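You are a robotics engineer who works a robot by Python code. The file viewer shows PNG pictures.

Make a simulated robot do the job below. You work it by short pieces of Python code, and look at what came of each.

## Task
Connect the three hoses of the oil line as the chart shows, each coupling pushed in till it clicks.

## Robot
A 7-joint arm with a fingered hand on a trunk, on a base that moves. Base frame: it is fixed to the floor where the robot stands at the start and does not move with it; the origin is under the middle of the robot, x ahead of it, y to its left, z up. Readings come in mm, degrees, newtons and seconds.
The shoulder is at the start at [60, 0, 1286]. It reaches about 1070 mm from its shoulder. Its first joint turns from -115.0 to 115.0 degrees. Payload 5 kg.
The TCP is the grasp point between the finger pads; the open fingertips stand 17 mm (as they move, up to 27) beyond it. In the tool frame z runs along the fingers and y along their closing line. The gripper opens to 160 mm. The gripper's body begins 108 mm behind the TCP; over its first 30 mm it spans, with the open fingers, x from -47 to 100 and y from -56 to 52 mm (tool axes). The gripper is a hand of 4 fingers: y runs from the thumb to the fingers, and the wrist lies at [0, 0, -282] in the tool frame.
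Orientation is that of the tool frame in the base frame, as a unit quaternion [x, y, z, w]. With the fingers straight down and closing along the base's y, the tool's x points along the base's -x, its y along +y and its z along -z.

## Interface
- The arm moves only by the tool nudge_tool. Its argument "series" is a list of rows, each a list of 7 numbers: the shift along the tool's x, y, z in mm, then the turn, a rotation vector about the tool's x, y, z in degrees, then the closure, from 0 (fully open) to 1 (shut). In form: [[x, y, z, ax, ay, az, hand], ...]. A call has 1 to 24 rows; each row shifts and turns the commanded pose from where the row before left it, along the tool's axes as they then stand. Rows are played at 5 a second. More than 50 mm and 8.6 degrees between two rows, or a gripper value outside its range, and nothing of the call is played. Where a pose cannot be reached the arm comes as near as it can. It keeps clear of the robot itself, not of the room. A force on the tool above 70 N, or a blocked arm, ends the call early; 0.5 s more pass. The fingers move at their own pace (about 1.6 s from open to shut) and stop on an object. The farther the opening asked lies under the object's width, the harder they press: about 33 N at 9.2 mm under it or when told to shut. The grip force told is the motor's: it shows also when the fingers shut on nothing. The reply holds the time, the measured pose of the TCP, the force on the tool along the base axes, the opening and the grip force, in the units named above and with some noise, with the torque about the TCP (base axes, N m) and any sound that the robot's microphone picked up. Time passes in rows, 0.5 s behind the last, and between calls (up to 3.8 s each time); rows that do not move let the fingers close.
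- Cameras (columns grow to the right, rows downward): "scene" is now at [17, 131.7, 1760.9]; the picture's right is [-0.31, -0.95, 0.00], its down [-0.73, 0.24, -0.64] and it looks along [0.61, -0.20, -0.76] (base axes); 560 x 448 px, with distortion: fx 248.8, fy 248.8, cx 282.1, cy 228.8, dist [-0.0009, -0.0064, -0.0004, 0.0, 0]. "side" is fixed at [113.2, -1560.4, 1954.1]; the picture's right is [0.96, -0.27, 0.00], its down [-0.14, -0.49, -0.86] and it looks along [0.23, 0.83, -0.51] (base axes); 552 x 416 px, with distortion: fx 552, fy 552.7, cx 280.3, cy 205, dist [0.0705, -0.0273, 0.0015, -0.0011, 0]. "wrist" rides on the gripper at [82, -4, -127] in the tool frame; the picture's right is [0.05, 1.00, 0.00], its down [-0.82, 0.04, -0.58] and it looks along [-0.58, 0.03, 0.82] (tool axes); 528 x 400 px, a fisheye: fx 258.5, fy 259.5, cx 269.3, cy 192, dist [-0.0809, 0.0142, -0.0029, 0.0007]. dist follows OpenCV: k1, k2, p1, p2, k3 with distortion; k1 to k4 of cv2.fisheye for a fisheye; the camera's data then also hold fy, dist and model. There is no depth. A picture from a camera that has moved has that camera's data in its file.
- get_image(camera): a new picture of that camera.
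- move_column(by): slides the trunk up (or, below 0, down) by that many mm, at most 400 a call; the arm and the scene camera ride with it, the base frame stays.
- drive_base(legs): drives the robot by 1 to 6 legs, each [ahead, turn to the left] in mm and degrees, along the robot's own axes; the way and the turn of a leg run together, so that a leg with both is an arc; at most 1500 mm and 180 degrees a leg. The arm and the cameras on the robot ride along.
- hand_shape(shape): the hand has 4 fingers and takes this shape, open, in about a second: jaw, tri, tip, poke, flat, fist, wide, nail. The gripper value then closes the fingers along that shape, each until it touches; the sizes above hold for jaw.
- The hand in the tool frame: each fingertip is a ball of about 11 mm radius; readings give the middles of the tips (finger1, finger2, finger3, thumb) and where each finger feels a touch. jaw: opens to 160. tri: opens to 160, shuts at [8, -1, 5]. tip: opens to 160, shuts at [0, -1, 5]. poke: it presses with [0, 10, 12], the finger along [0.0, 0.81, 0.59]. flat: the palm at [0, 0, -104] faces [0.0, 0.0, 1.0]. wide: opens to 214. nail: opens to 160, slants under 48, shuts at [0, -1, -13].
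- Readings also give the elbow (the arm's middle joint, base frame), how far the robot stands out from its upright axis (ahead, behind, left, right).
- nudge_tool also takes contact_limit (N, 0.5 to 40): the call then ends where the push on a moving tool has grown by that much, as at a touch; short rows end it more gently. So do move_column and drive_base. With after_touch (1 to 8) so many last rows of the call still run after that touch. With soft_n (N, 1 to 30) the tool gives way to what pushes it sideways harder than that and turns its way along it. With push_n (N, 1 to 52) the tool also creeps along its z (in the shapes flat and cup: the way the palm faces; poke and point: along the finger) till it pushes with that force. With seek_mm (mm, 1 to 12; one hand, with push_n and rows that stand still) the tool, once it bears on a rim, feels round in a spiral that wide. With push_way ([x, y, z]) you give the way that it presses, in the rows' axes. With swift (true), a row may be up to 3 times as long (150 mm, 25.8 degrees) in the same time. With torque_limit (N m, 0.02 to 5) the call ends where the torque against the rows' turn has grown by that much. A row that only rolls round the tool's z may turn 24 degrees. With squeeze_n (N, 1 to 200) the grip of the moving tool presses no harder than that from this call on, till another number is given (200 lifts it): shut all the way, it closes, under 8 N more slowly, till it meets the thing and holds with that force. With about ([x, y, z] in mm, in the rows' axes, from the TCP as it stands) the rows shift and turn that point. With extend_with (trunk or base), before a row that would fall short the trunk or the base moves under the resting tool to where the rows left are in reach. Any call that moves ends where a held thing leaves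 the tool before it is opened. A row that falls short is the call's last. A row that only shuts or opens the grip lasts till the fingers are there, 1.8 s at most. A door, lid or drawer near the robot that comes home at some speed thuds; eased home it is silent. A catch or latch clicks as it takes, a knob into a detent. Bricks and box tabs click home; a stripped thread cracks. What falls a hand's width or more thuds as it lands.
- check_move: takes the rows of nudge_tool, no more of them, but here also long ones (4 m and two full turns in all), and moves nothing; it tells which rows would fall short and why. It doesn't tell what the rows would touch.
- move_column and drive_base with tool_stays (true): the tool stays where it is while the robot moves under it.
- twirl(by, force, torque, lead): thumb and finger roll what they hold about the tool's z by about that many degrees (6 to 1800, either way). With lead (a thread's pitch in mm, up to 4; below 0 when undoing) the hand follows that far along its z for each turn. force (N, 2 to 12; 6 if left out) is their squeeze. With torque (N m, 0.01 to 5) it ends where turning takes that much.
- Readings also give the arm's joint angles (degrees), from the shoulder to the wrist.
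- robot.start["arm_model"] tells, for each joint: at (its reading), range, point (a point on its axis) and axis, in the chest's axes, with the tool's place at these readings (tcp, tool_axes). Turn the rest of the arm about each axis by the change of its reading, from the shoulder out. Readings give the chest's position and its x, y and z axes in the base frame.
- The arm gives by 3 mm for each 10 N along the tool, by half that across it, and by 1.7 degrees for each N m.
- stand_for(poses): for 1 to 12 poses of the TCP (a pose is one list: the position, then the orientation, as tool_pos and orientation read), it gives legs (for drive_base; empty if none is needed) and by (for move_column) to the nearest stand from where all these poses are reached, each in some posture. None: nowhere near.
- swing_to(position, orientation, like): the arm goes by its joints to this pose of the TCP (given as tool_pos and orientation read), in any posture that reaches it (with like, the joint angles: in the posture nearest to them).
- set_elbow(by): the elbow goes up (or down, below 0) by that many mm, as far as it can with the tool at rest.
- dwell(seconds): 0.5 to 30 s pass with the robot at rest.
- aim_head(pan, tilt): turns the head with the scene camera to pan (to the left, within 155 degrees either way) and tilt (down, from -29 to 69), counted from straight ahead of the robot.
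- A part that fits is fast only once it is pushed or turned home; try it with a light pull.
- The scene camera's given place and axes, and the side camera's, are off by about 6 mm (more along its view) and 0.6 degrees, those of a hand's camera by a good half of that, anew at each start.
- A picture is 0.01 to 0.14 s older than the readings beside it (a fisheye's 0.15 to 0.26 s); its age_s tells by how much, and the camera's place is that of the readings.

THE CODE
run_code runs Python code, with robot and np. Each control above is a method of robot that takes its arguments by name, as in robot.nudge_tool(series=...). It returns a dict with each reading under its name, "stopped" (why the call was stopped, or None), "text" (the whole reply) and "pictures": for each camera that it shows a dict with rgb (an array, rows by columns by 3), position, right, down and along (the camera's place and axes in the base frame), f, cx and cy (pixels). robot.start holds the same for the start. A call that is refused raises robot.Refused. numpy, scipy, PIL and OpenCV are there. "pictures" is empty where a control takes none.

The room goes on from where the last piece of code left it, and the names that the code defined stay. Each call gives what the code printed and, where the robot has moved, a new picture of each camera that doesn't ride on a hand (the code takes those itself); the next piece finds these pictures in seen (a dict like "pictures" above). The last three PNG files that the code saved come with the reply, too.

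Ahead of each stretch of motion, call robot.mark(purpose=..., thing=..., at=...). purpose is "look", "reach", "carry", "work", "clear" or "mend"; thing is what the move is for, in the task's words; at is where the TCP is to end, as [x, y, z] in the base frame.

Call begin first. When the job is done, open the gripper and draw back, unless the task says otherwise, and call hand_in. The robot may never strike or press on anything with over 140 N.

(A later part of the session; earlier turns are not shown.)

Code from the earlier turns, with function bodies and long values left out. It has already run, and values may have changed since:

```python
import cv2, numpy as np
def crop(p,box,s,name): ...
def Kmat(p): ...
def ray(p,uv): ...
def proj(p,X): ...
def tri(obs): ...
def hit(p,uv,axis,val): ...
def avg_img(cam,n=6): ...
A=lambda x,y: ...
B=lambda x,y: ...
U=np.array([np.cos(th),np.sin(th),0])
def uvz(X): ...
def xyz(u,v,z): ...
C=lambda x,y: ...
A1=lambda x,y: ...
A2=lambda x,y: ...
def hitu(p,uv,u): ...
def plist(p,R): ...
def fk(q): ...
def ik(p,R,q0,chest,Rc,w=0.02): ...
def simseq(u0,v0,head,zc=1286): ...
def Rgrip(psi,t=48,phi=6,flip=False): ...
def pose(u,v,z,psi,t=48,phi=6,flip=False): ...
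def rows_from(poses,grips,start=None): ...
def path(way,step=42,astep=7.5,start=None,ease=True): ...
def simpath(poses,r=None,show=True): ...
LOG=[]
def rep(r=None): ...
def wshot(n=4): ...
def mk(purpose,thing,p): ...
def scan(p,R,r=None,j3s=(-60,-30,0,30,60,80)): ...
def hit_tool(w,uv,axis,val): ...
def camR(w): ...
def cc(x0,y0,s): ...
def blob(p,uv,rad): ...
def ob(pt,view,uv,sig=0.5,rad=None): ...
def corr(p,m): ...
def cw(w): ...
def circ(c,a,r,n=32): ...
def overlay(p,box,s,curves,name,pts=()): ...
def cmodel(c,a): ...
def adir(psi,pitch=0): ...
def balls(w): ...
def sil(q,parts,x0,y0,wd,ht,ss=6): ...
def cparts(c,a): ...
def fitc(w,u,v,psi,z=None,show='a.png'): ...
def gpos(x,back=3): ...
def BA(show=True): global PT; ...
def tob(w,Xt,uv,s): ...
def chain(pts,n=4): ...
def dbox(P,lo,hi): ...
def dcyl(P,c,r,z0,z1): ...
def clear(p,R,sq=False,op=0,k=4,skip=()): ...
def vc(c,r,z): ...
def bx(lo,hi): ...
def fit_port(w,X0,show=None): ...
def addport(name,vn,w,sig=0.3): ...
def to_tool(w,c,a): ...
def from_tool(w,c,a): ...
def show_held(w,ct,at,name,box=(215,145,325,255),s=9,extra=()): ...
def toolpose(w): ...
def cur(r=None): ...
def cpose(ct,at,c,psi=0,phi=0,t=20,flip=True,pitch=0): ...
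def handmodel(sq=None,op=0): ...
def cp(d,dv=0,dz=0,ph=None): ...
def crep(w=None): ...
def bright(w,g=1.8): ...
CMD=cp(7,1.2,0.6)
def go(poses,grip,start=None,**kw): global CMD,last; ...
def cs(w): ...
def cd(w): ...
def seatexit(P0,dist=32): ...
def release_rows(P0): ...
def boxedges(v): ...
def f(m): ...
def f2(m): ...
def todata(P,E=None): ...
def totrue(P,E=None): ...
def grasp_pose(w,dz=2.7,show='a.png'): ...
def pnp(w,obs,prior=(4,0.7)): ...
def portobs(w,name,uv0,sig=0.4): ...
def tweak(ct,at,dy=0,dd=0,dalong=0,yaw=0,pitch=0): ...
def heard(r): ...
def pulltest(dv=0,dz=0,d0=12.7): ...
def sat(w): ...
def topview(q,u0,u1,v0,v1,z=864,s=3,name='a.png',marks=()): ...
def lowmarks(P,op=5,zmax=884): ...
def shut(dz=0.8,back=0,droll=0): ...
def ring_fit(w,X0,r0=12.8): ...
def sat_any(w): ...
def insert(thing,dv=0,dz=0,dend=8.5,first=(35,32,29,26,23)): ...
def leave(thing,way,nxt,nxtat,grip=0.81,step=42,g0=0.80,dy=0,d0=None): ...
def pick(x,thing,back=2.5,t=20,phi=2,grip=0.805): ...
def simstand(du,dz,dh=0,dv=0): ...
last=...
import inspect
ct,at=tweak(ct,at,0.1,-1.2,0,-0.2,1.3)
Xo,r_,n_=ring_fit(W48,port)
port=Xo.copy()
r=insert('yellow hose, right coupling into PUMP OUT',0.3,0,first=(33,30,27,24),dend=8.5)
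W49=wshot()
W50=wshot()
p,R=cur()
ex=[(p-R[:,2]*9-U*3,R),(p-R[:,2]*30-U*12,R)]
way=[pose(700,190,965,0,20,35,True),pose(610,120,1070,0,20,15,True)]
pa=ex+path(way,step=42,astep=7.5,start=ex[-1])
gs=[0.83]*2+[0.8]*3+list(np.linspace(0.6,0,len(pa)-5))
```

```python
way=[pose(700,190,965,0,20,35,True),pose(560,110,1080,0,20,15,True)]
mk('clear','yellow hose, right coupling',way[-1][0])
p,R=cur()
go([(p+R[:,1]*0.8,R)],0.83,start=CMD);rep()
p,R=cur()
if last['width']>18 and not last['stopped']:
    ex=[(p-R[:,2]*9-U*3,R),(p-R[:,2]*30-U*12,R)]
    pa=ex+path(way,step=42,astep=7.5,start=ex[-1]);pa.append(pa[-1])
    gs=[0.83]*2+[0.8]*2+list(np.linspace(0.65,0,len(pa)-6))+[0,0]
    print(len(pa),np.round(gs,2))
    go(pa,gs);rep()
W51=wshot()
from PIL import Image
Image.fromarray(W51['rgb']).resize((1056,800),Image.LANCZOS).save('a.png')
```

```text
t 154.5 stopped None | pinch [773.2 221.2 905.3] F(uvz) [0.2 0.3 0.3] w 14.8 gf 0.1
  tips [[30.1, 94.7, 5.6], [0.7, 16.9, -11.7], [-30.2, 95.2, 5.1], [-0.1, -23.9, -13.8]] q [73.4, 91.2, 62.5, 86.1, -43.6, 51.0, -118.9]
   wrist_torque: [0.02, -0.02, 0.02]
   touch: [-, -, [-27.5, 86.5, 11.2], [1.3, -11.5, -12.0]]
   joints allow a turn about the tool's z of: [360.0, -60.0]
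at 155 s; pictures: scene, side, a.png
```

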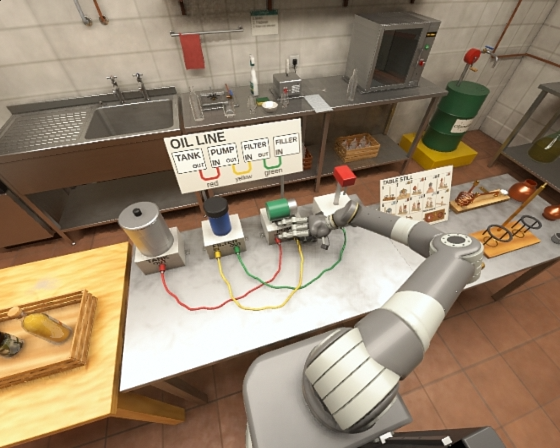

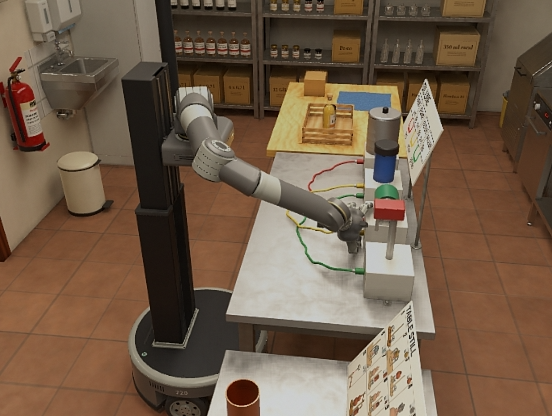

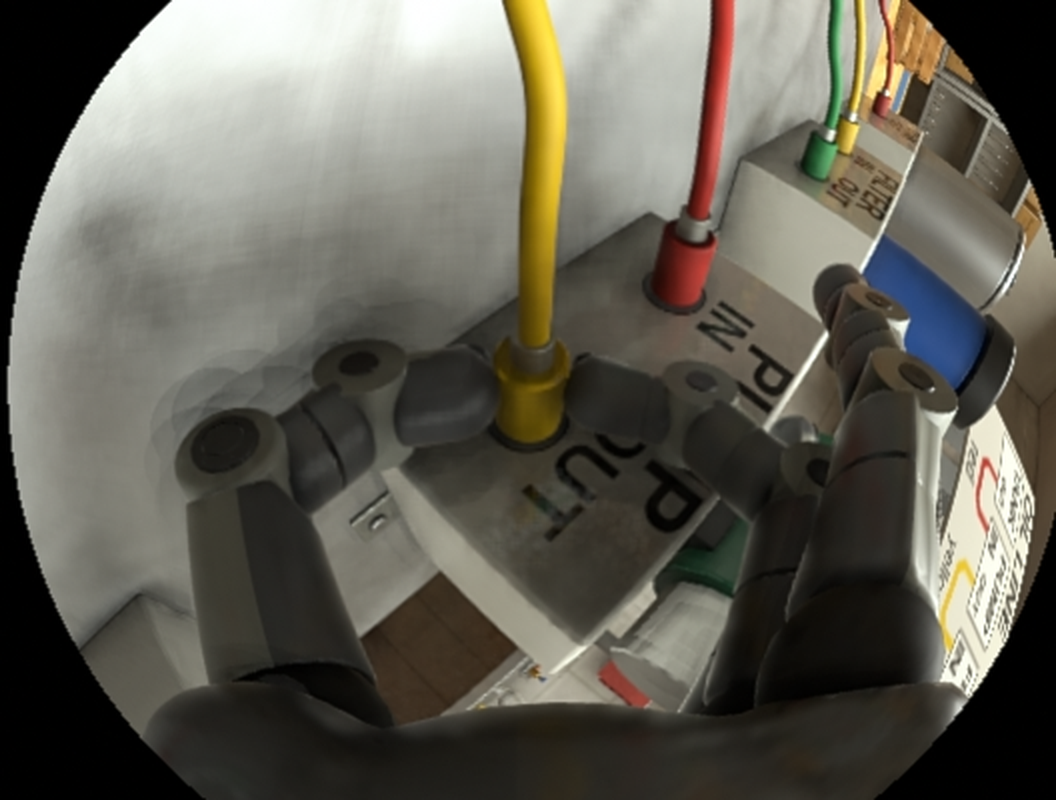

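```python
for r in LOG[-45:]:
    t=[l for l in r['text'].split('\n') if l.startswith('touch')]
    print(r['t'],r['width'],r['grip_force'],r['fingertips'][1],r['fingertips'][3],t, r['stopped'])
```

```text
60.1 19.8 0.2 [0.0, 16.9, -10.7] [0.2, -23.9, -14.9] ['touch: [[33.0, 123.8, -4.9], -, -, [7.1, -16.6, -1.9]]'] None
65.2 12.2 8.9 [0.3, 15.3, -12.2] [-0.9, -21.3, -14.1] ['touch: [-, [-1.0, 7.3, -11.8], -, [0.6, -12.0, -14.0]]'] None
66.5 12.2 9.1 [0.3, 15.5, -10.7] [-0.9, -21.3, -14.1] ['touch: [-, [-1.0, 7.3, -12.7], -, [0.9, -12.4, -14.6]]'] None
67.8 12.2 16.1 [-0.2, 14.6, -11.9] [-0.9, -21.3, -14.1] ['touch: [-, [-1.8, 6.5, -12.6], -, [0.6, -11.1, -14.2]]'] None
69.4 11.9 19.9 [-0.2, 13.5, -11.5] [0.7, -20.7, -15.0] ['touch: [-, [-0.9, 7.4, -11.7], -, [0.8, -11.9, -13.6]]'] None
70.6 11.9 19.6 [-0.2, 13.5, -11.5] [0.5, -21.9, -15.5] ['touch: [-, [-0.4, 5.5, -12.4], -, [0.9, -12.3, -14.5]]'] None
72.1 31.7 0.1 [-0.3, 26.7, -11.9] [-0.1, -28.7, -14.3] [] None
76.0 30.7 0.0 [0.2, 25.3, -11.5] [-0.4, -28.2, -14.0] [] None
78.3 30.7 0.1 [0.2, 25.3, -11.5] [-0.4, -28.2, -14.0] [] None
80.3 26.0 0.0 [0.3, 22.6, -11.7] [-0.6, -25.1, -14.2] ['touch: [[34.2, 125.6, -6.5], -, -, [7.9, -19.6, -2.1]]'] stopped in row 7: the force on the tool changed by as much as was asked; the commanded pose now lies on the row's line, as far along as the tool got
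81.6 14.6 20.2 [0.1, 14.2, -13.3] [0.0, -19.4, -15.0] ['touch: [[32.8, 120.4, -4.8], [0.0, 8.0, -13.1], -, [-0.3, -10.8, -13.9]]'] None
86.5 12.2 9.0 [0.5, 15.8, -11.3] [0.1, -20.6, -14.0] ['touch: [-, [-0.4, 8.5, -11.9], -, [-0.5, -10.9, -13.0]]'] None
87.8 12.6 8.9 [0.5, 15.8, -11.3] [0.1, -20.6, -14.0] ['touch: [-, [0.1, 8.4, -12.3], -, [-0.4, -11.3, -12.3]]'] None
89.3 12.7 20.5 [0.5, 15.8, -11.3] [-0.2, -19.9, -15.0] ['touch: [-, [0.8, 7.6, -12.4], [-27.6, 87.8, 10.3], [0.5, -9.7, -13.6]]'] None
90.8 12.7 20.0 [0.1, 15.8, -11.7] [-0.2, -19.9, -15.0] ['touch: [-, [0.1, 8.2, -11.5], [-28.0, 89.7, 10.3], [-1.0, -9.5, -14.0]]'] None
91.7 11.2 19.7 [0.3, 16.3, -11.9] [-0.1, -19.8, -13.7] ['touch: [-, [0.4, 7.8, -11.4], [-28.1, 88.3, 9.8], [-0.1, -10.5, -12.7]]'] None
92.5 19.2 0.0 [-0.6, 21.0, -10.8] [-0.5, -23.7, -13.6] [] None
97.5 30.8 0.1 [-0.3, 26.5, -12.1] [0.2, -29.0, -14.0] [] None
99.9 30.9 0.0 [-0.3, 26.5, -12.1] [0.9, -27.7, -13.5] ['touch: [-, -, -, [8.1, -21.2, -2.3]]'] stopped in row 7: the force on the tool changed by as much as was asked; the commanded pose now lies on the row's line, as far along as the tool got
102.0 13.4 19.7 [0.3, 15.0, -12.5] [-0.1, -20.7, -15.3] ['touch: [[32.9, 119.7, -3.3], [-1.2, 6.8, -11.7], -, [1.5, -10.9, -14.3]]'] None
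106.1 12.0 8.6 [-0.2, 15.2, -12.2] [-0.1, -20.7, -15.3] ['touch: [-, [0.4, 6.9, -12.3], -, [0.9, -10.8, -13.3]]'] None
109.3 12.7 19.9 [-0.2, 15.2, -12.2] [0.3, -21.0, -14.5] ['touch: [-, [0.2, 6.2, -11.7], [-33.9, 90.6, 11.9], [1.0, -11.0, -13.3]]'] None
111.1 11.3 18.8 [-0.2, 15.2, -12.2] [0.3, -21.0, -14.5] ['touch: [-, [0.3, 6.7, -11.9], -, [0.5, -11.0, -12.0]]'] None
112.6 11.4 19.7 [-0.2, 15.2, -12.2] [0.2, -20.5, -14.2] ['touch: [-, [-1.6, 7.4, -11.3], [-29.8, 86.4, 11.8], [0.6, -10.8, -12.1]]'] None
113.5 10.9 19.7 [-0.2, 15.2, -12.2] [0.2, -20.5, -14.2] ['touch: [-, [0.0, 7.1, -11.5], [-28.0, 87.0, 10.8], [1.0, -10.7, -11.9]]'] None
114.3 19.0 0.0 [0.6, 19.6, -10.8] [-0.1, -25.5, -13.8] [] None
119.4 31.0 0.1 [0.4, 25.5, -10.2] [0.6, -28.5, -13.4] [] None
121.9 31.5 0.0 [0.4, 25.5, -10.2] [-0.5, -28.3, -13.8] ['touch: [-, -, -, [7.7, -18.9, -1.4]]'] stopped in row 7: the force on the tool changed by as much as was asked; the commanded pose now lies on the row's line, as far along as the tool got
123.4 14.1 8.6 [0.0, 14.4, -11.9] [0.6, -20.9, -14.6] ['touch: [-, [-0.6, 7.2, -12.8], -, [0.9, -10.5, -14.3]]'] None
127.7 12.1 9.3 [0.0, 14.4, -11.9] [0.5, -22.0, -13.5] ['touch: [-, [-0.1, 7.1, -11.8], -, [-0.6, -11.6, -12.7]]'] None
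128.9 12.3 9.3 [0.0, 14.4, -11.9] [0.5, -22.0, -13.5] ['touch: [-, [-0.5, 6.2, -11.5], -, [0.3, -12.1, -12.8]]'] None
130.5 12.8 15.9 [0.0, 14.4, -11.9] [0.5, -22.0, -13.5] ['touch: [-, [-0.7, 7.3, -12.1], -, [1.5, -12.1, -12.8]]'] None
132.0 12.2 20.0 [0.0, 14.4, -11.9] [-0.1, -21.5, -14.8] ['touch: [-, [0.0, 7.1, -12.5], -, [0.0, -10.4, -13.7]]'] None
132.9 11.7 19.7 [0.0, 14.4, -11.9] [-0.1, -21.5, -14.8] ['touch: [-, [-0.8, 7.2, -12.5], -, [-0.1, -11.2, -13.8]]'] None
133.6 11.7 20.5 [0.0, 14.4, -11.9] [-0.1, -21.5, -14.8] ['touch: [-, [0.2, 6.4, -12.4], -, [0.1, -11.1, -13.3]]'] None
134.3 15.7 0.0 [-0.2, 17.3, -11.6] [-0.3, -23.7, -15.3] ['touch: [-, -, -, [0.5, -11.7, -13.9]]'] None
139.0 31.0 0.1 [0.4, 26.5, -11.0] [-0.7, -27.7, -13.9] [] None
141.5 31.4 0.0 [0.4, 26.5, -11.0] [-0.7, -27.7, -13.9] ['touch: [-, -, -, [8.4, -20.4, -1.7]]'] stopped in row 7: the force on the tool changed by as much as was asked; the commanded pose now lies on the row's line, as far along as the tool got
143.7 12.9 19.9 [-0.1, 15.8, -12.8] [-0.1, -21.2, -15.0] ['touch: [[32.4, 121.1, -3.1], [-0.1, 6.6, -12.9], -, [0.0, -10.6, -14.2]]'] None
148.5 12.3 9.4 [0.6, 15.0, -12.3] [-0.1, -21.2, -15.0] ['touch: [-, [0.4, 7.5, -12.4], -, [0.6, -11.2, -12.5]]'] None
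150.0 12.3 8.8 [0.6, 15.0, -12.3] [-0.2, -21.2, -13.3] ['touch: [-, [0.0, 6.9, -11.5], -, [0.1, -10.9, -13.4]]'] None
151.1 11.9 13.9 [0.6, 15.0, -12.3] [-0.2, -21.2, -13.3] ['touch: [-, [0.3, 7.1, -12.3], [-28.0, 87.9, 11.6], [0.4, -10.8, -13.1]]'] None
152.8 12.0 19.9 [0.6, 15.0, -12.3] [-0.4, -20.4, -15.2] ['touch: [-, [0.5, 7.2, -11.5], [-27.4, 88.1, 10.8], [0.7, -11.0, -12.9]]'] None
153.8 10.9 20.6 [0.6, 15.0, -12.3] [0.7, -21.0, -13.7] ['touch: [-, [0.3, 7.1, -12.0], [-27.4, 88.0, 11.1], [1.8, -10.9, -12.9]]'] None
154.5 14.8 0.1 [0.7, 16.9, -11.7] [-0.1, -23.9, -13.8] ['touch: [-, -, [-27.5, 86.5, 11.2], [1.3, -11.5, -12.0]]'] None
at 155 s; pictures: none, as the robot has not moved
```

```python
mk('clear','yellow hose, right coupling',way[-1][0])
p,R=cur()
ex=[(p-R[:,2]*9-U*3,R),(p-R[:,2]*30-U*12,R)]
pa=ex+path(way,step=42,astep=7.5,start=ex[-1]);pa.append(pa[-1])
gs=[0.82]*2+[0.8]*2+list(np.linspace(0.65,0,len(pa)-6))+[0,0]
print(len(pa),np.round(gs,2))
go(pa,gs);rep()
W52=wshot()
Image.fromarray(W52['rgb']).resize((1056,800),Image.LANCZOS).save('a.png')
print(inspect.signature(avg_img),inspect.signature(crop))
```

```text
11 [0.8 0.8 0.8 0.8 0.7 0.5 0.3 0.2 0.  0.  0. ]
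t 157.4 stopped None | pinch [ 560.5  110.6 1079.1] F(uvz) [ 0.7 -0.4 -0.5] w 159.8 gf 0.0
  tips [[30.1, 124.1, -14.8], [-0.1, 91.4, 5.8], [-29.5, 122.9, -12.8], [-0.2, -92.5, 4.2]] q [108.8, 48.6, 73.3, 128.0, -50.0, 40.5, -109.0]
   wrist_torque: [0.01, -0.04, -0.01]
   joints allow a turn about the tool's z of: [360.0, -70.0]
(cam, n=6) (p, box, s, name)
at 157 s; pictures: scene, side, a.png
```

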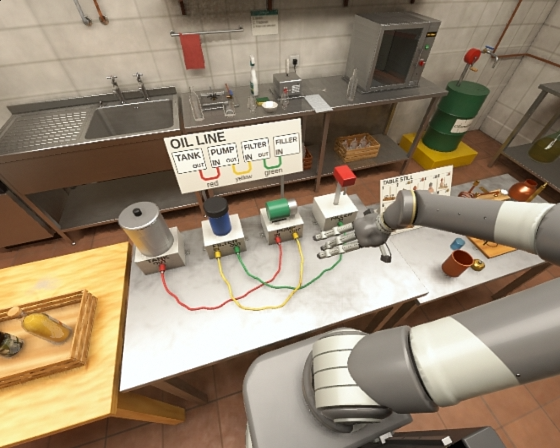

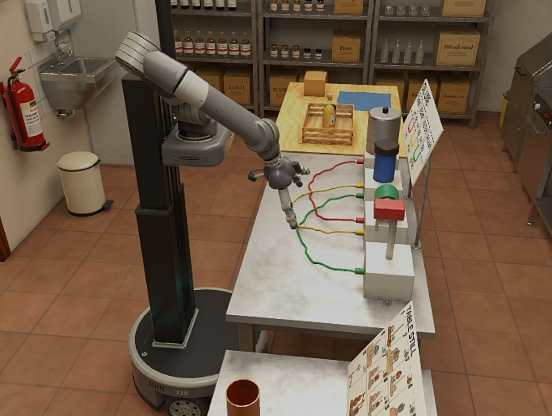

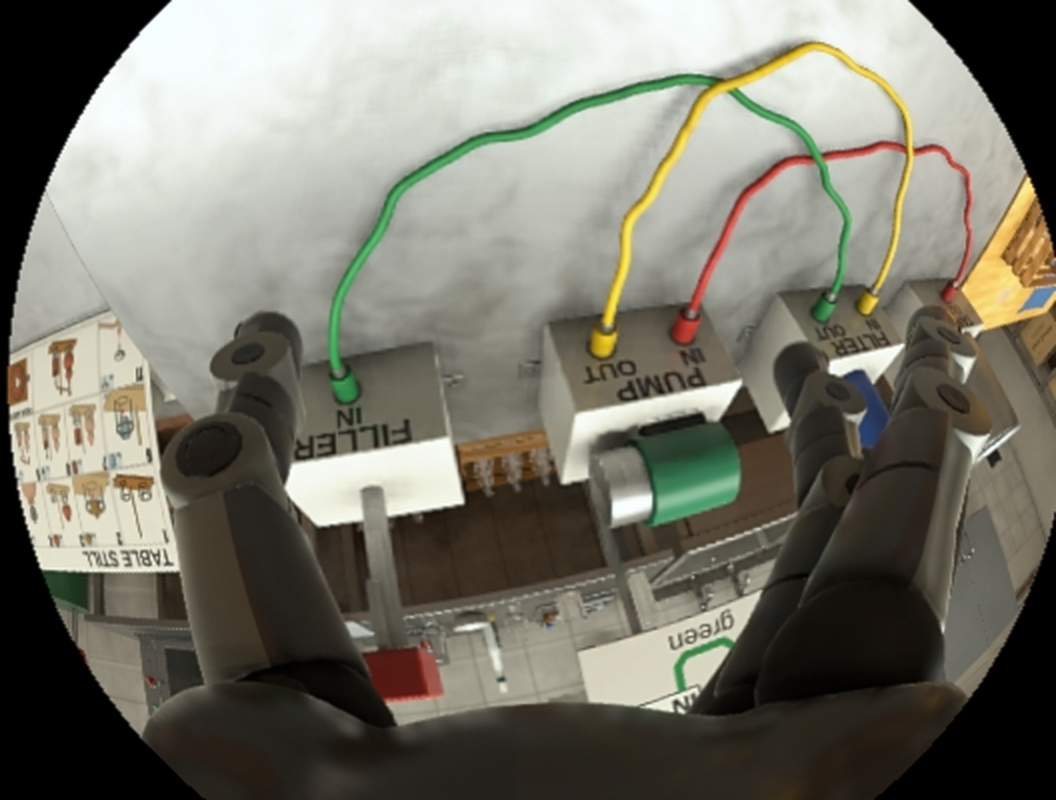

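```python
def avg(cam,n=5):
    ims=[robot.get_image(camera=cam)['pictures'][cam]['rgb'].astype(float) for _ in range(n)]
    return np.mean(ims,0).astype(np.uint8)
s=avg('scene');d=avg('side');w=avg('wrist')
Image.fromarray(s[110:320,110:380]).resize((1350,1050),Image.LANCZOS).save('a.png')
Image.fromarray(d[140:300,280:430]).resize((1050,1120),Image.LANCZOS).save('b.png')
Image.fromarray(w[110:260,130:510][::-1,::-1]).resize((1520,600),Image.LANCZOS).save('c.png')
```

```text
at 157 s; pictures: a.png, b.png, c.png
```

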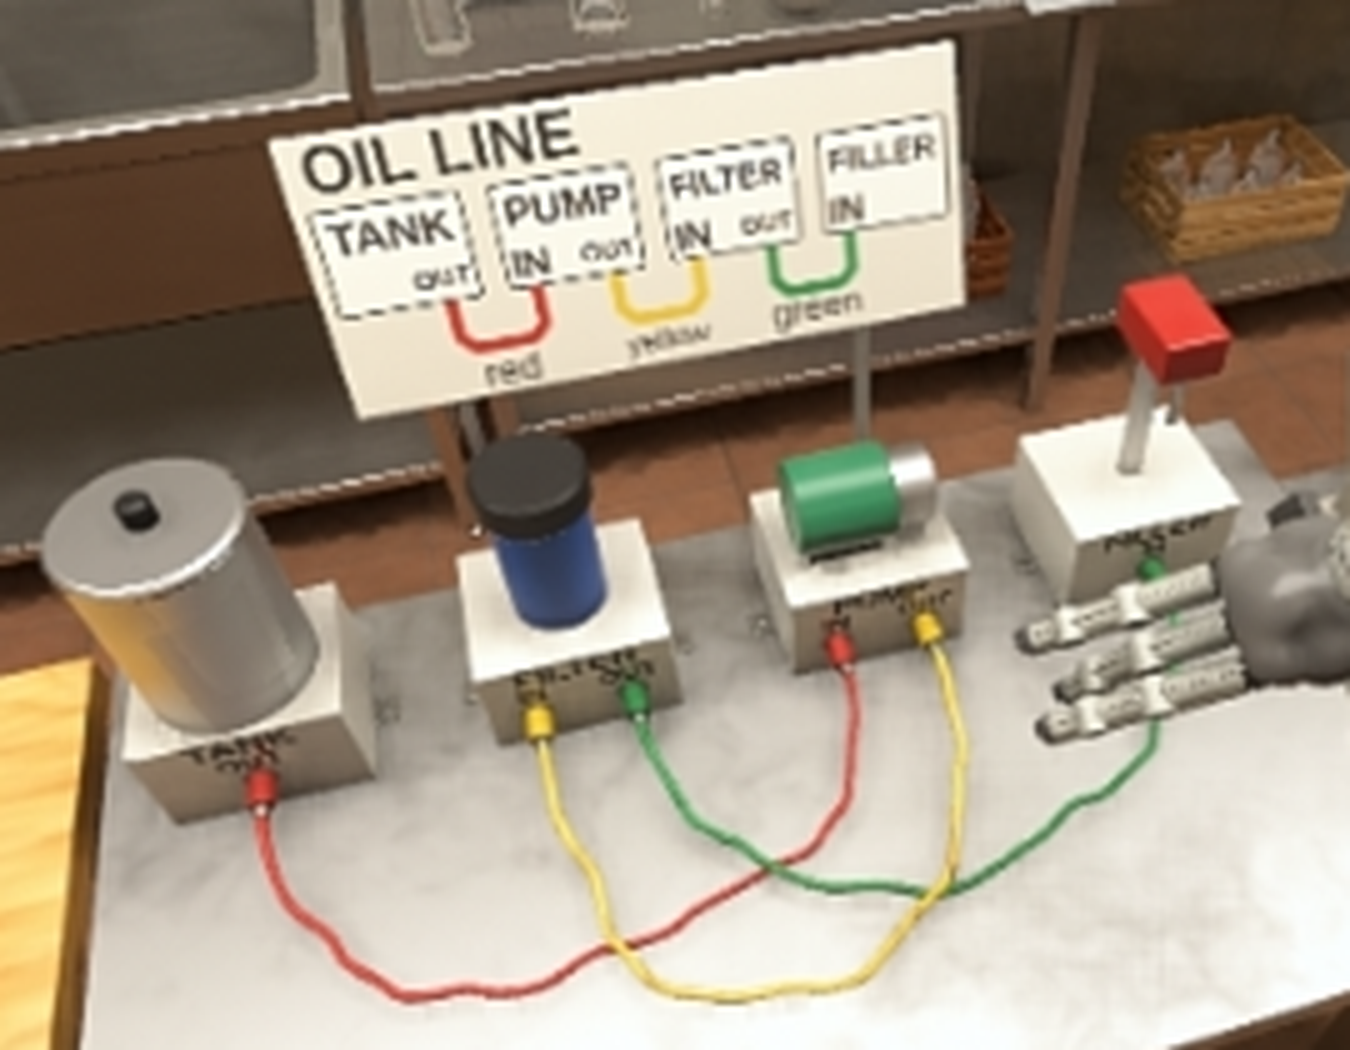

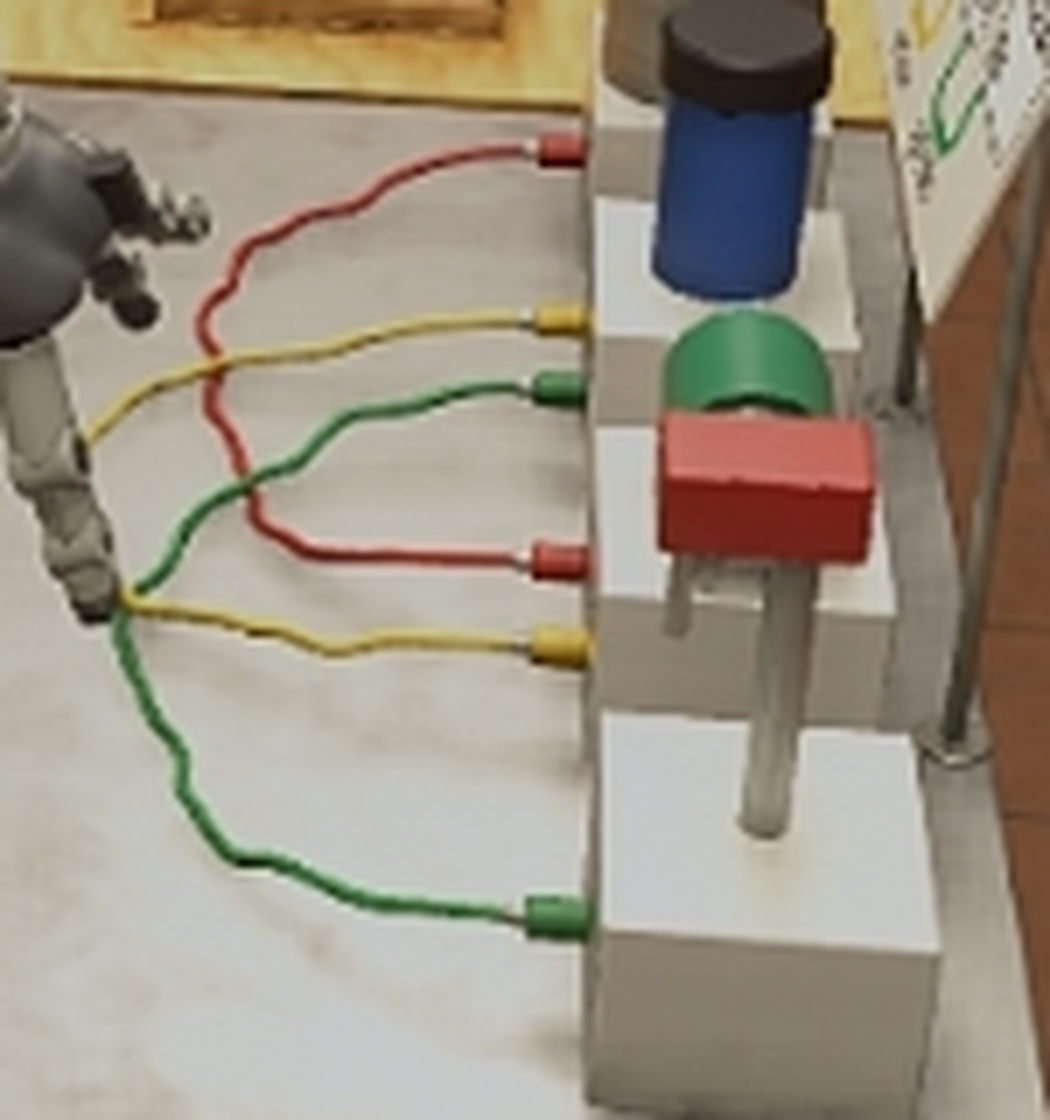

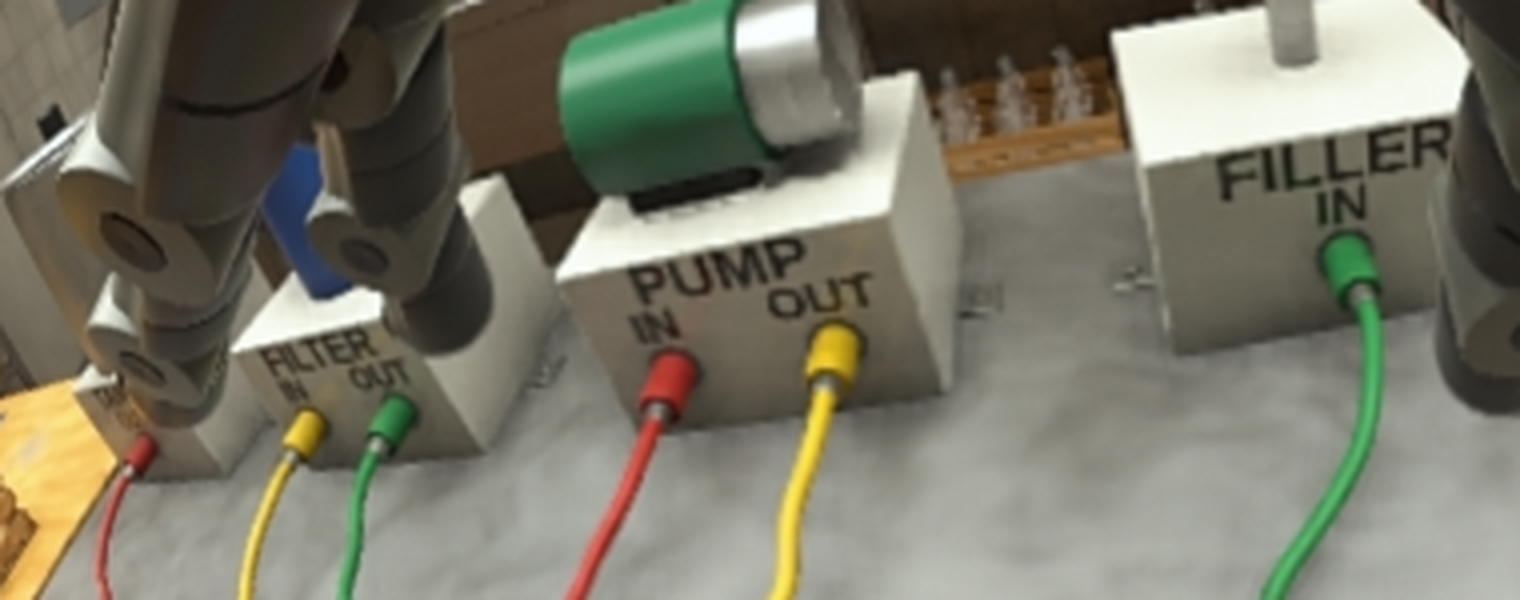

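Request:
hand_in()

```text
Handed in.
```

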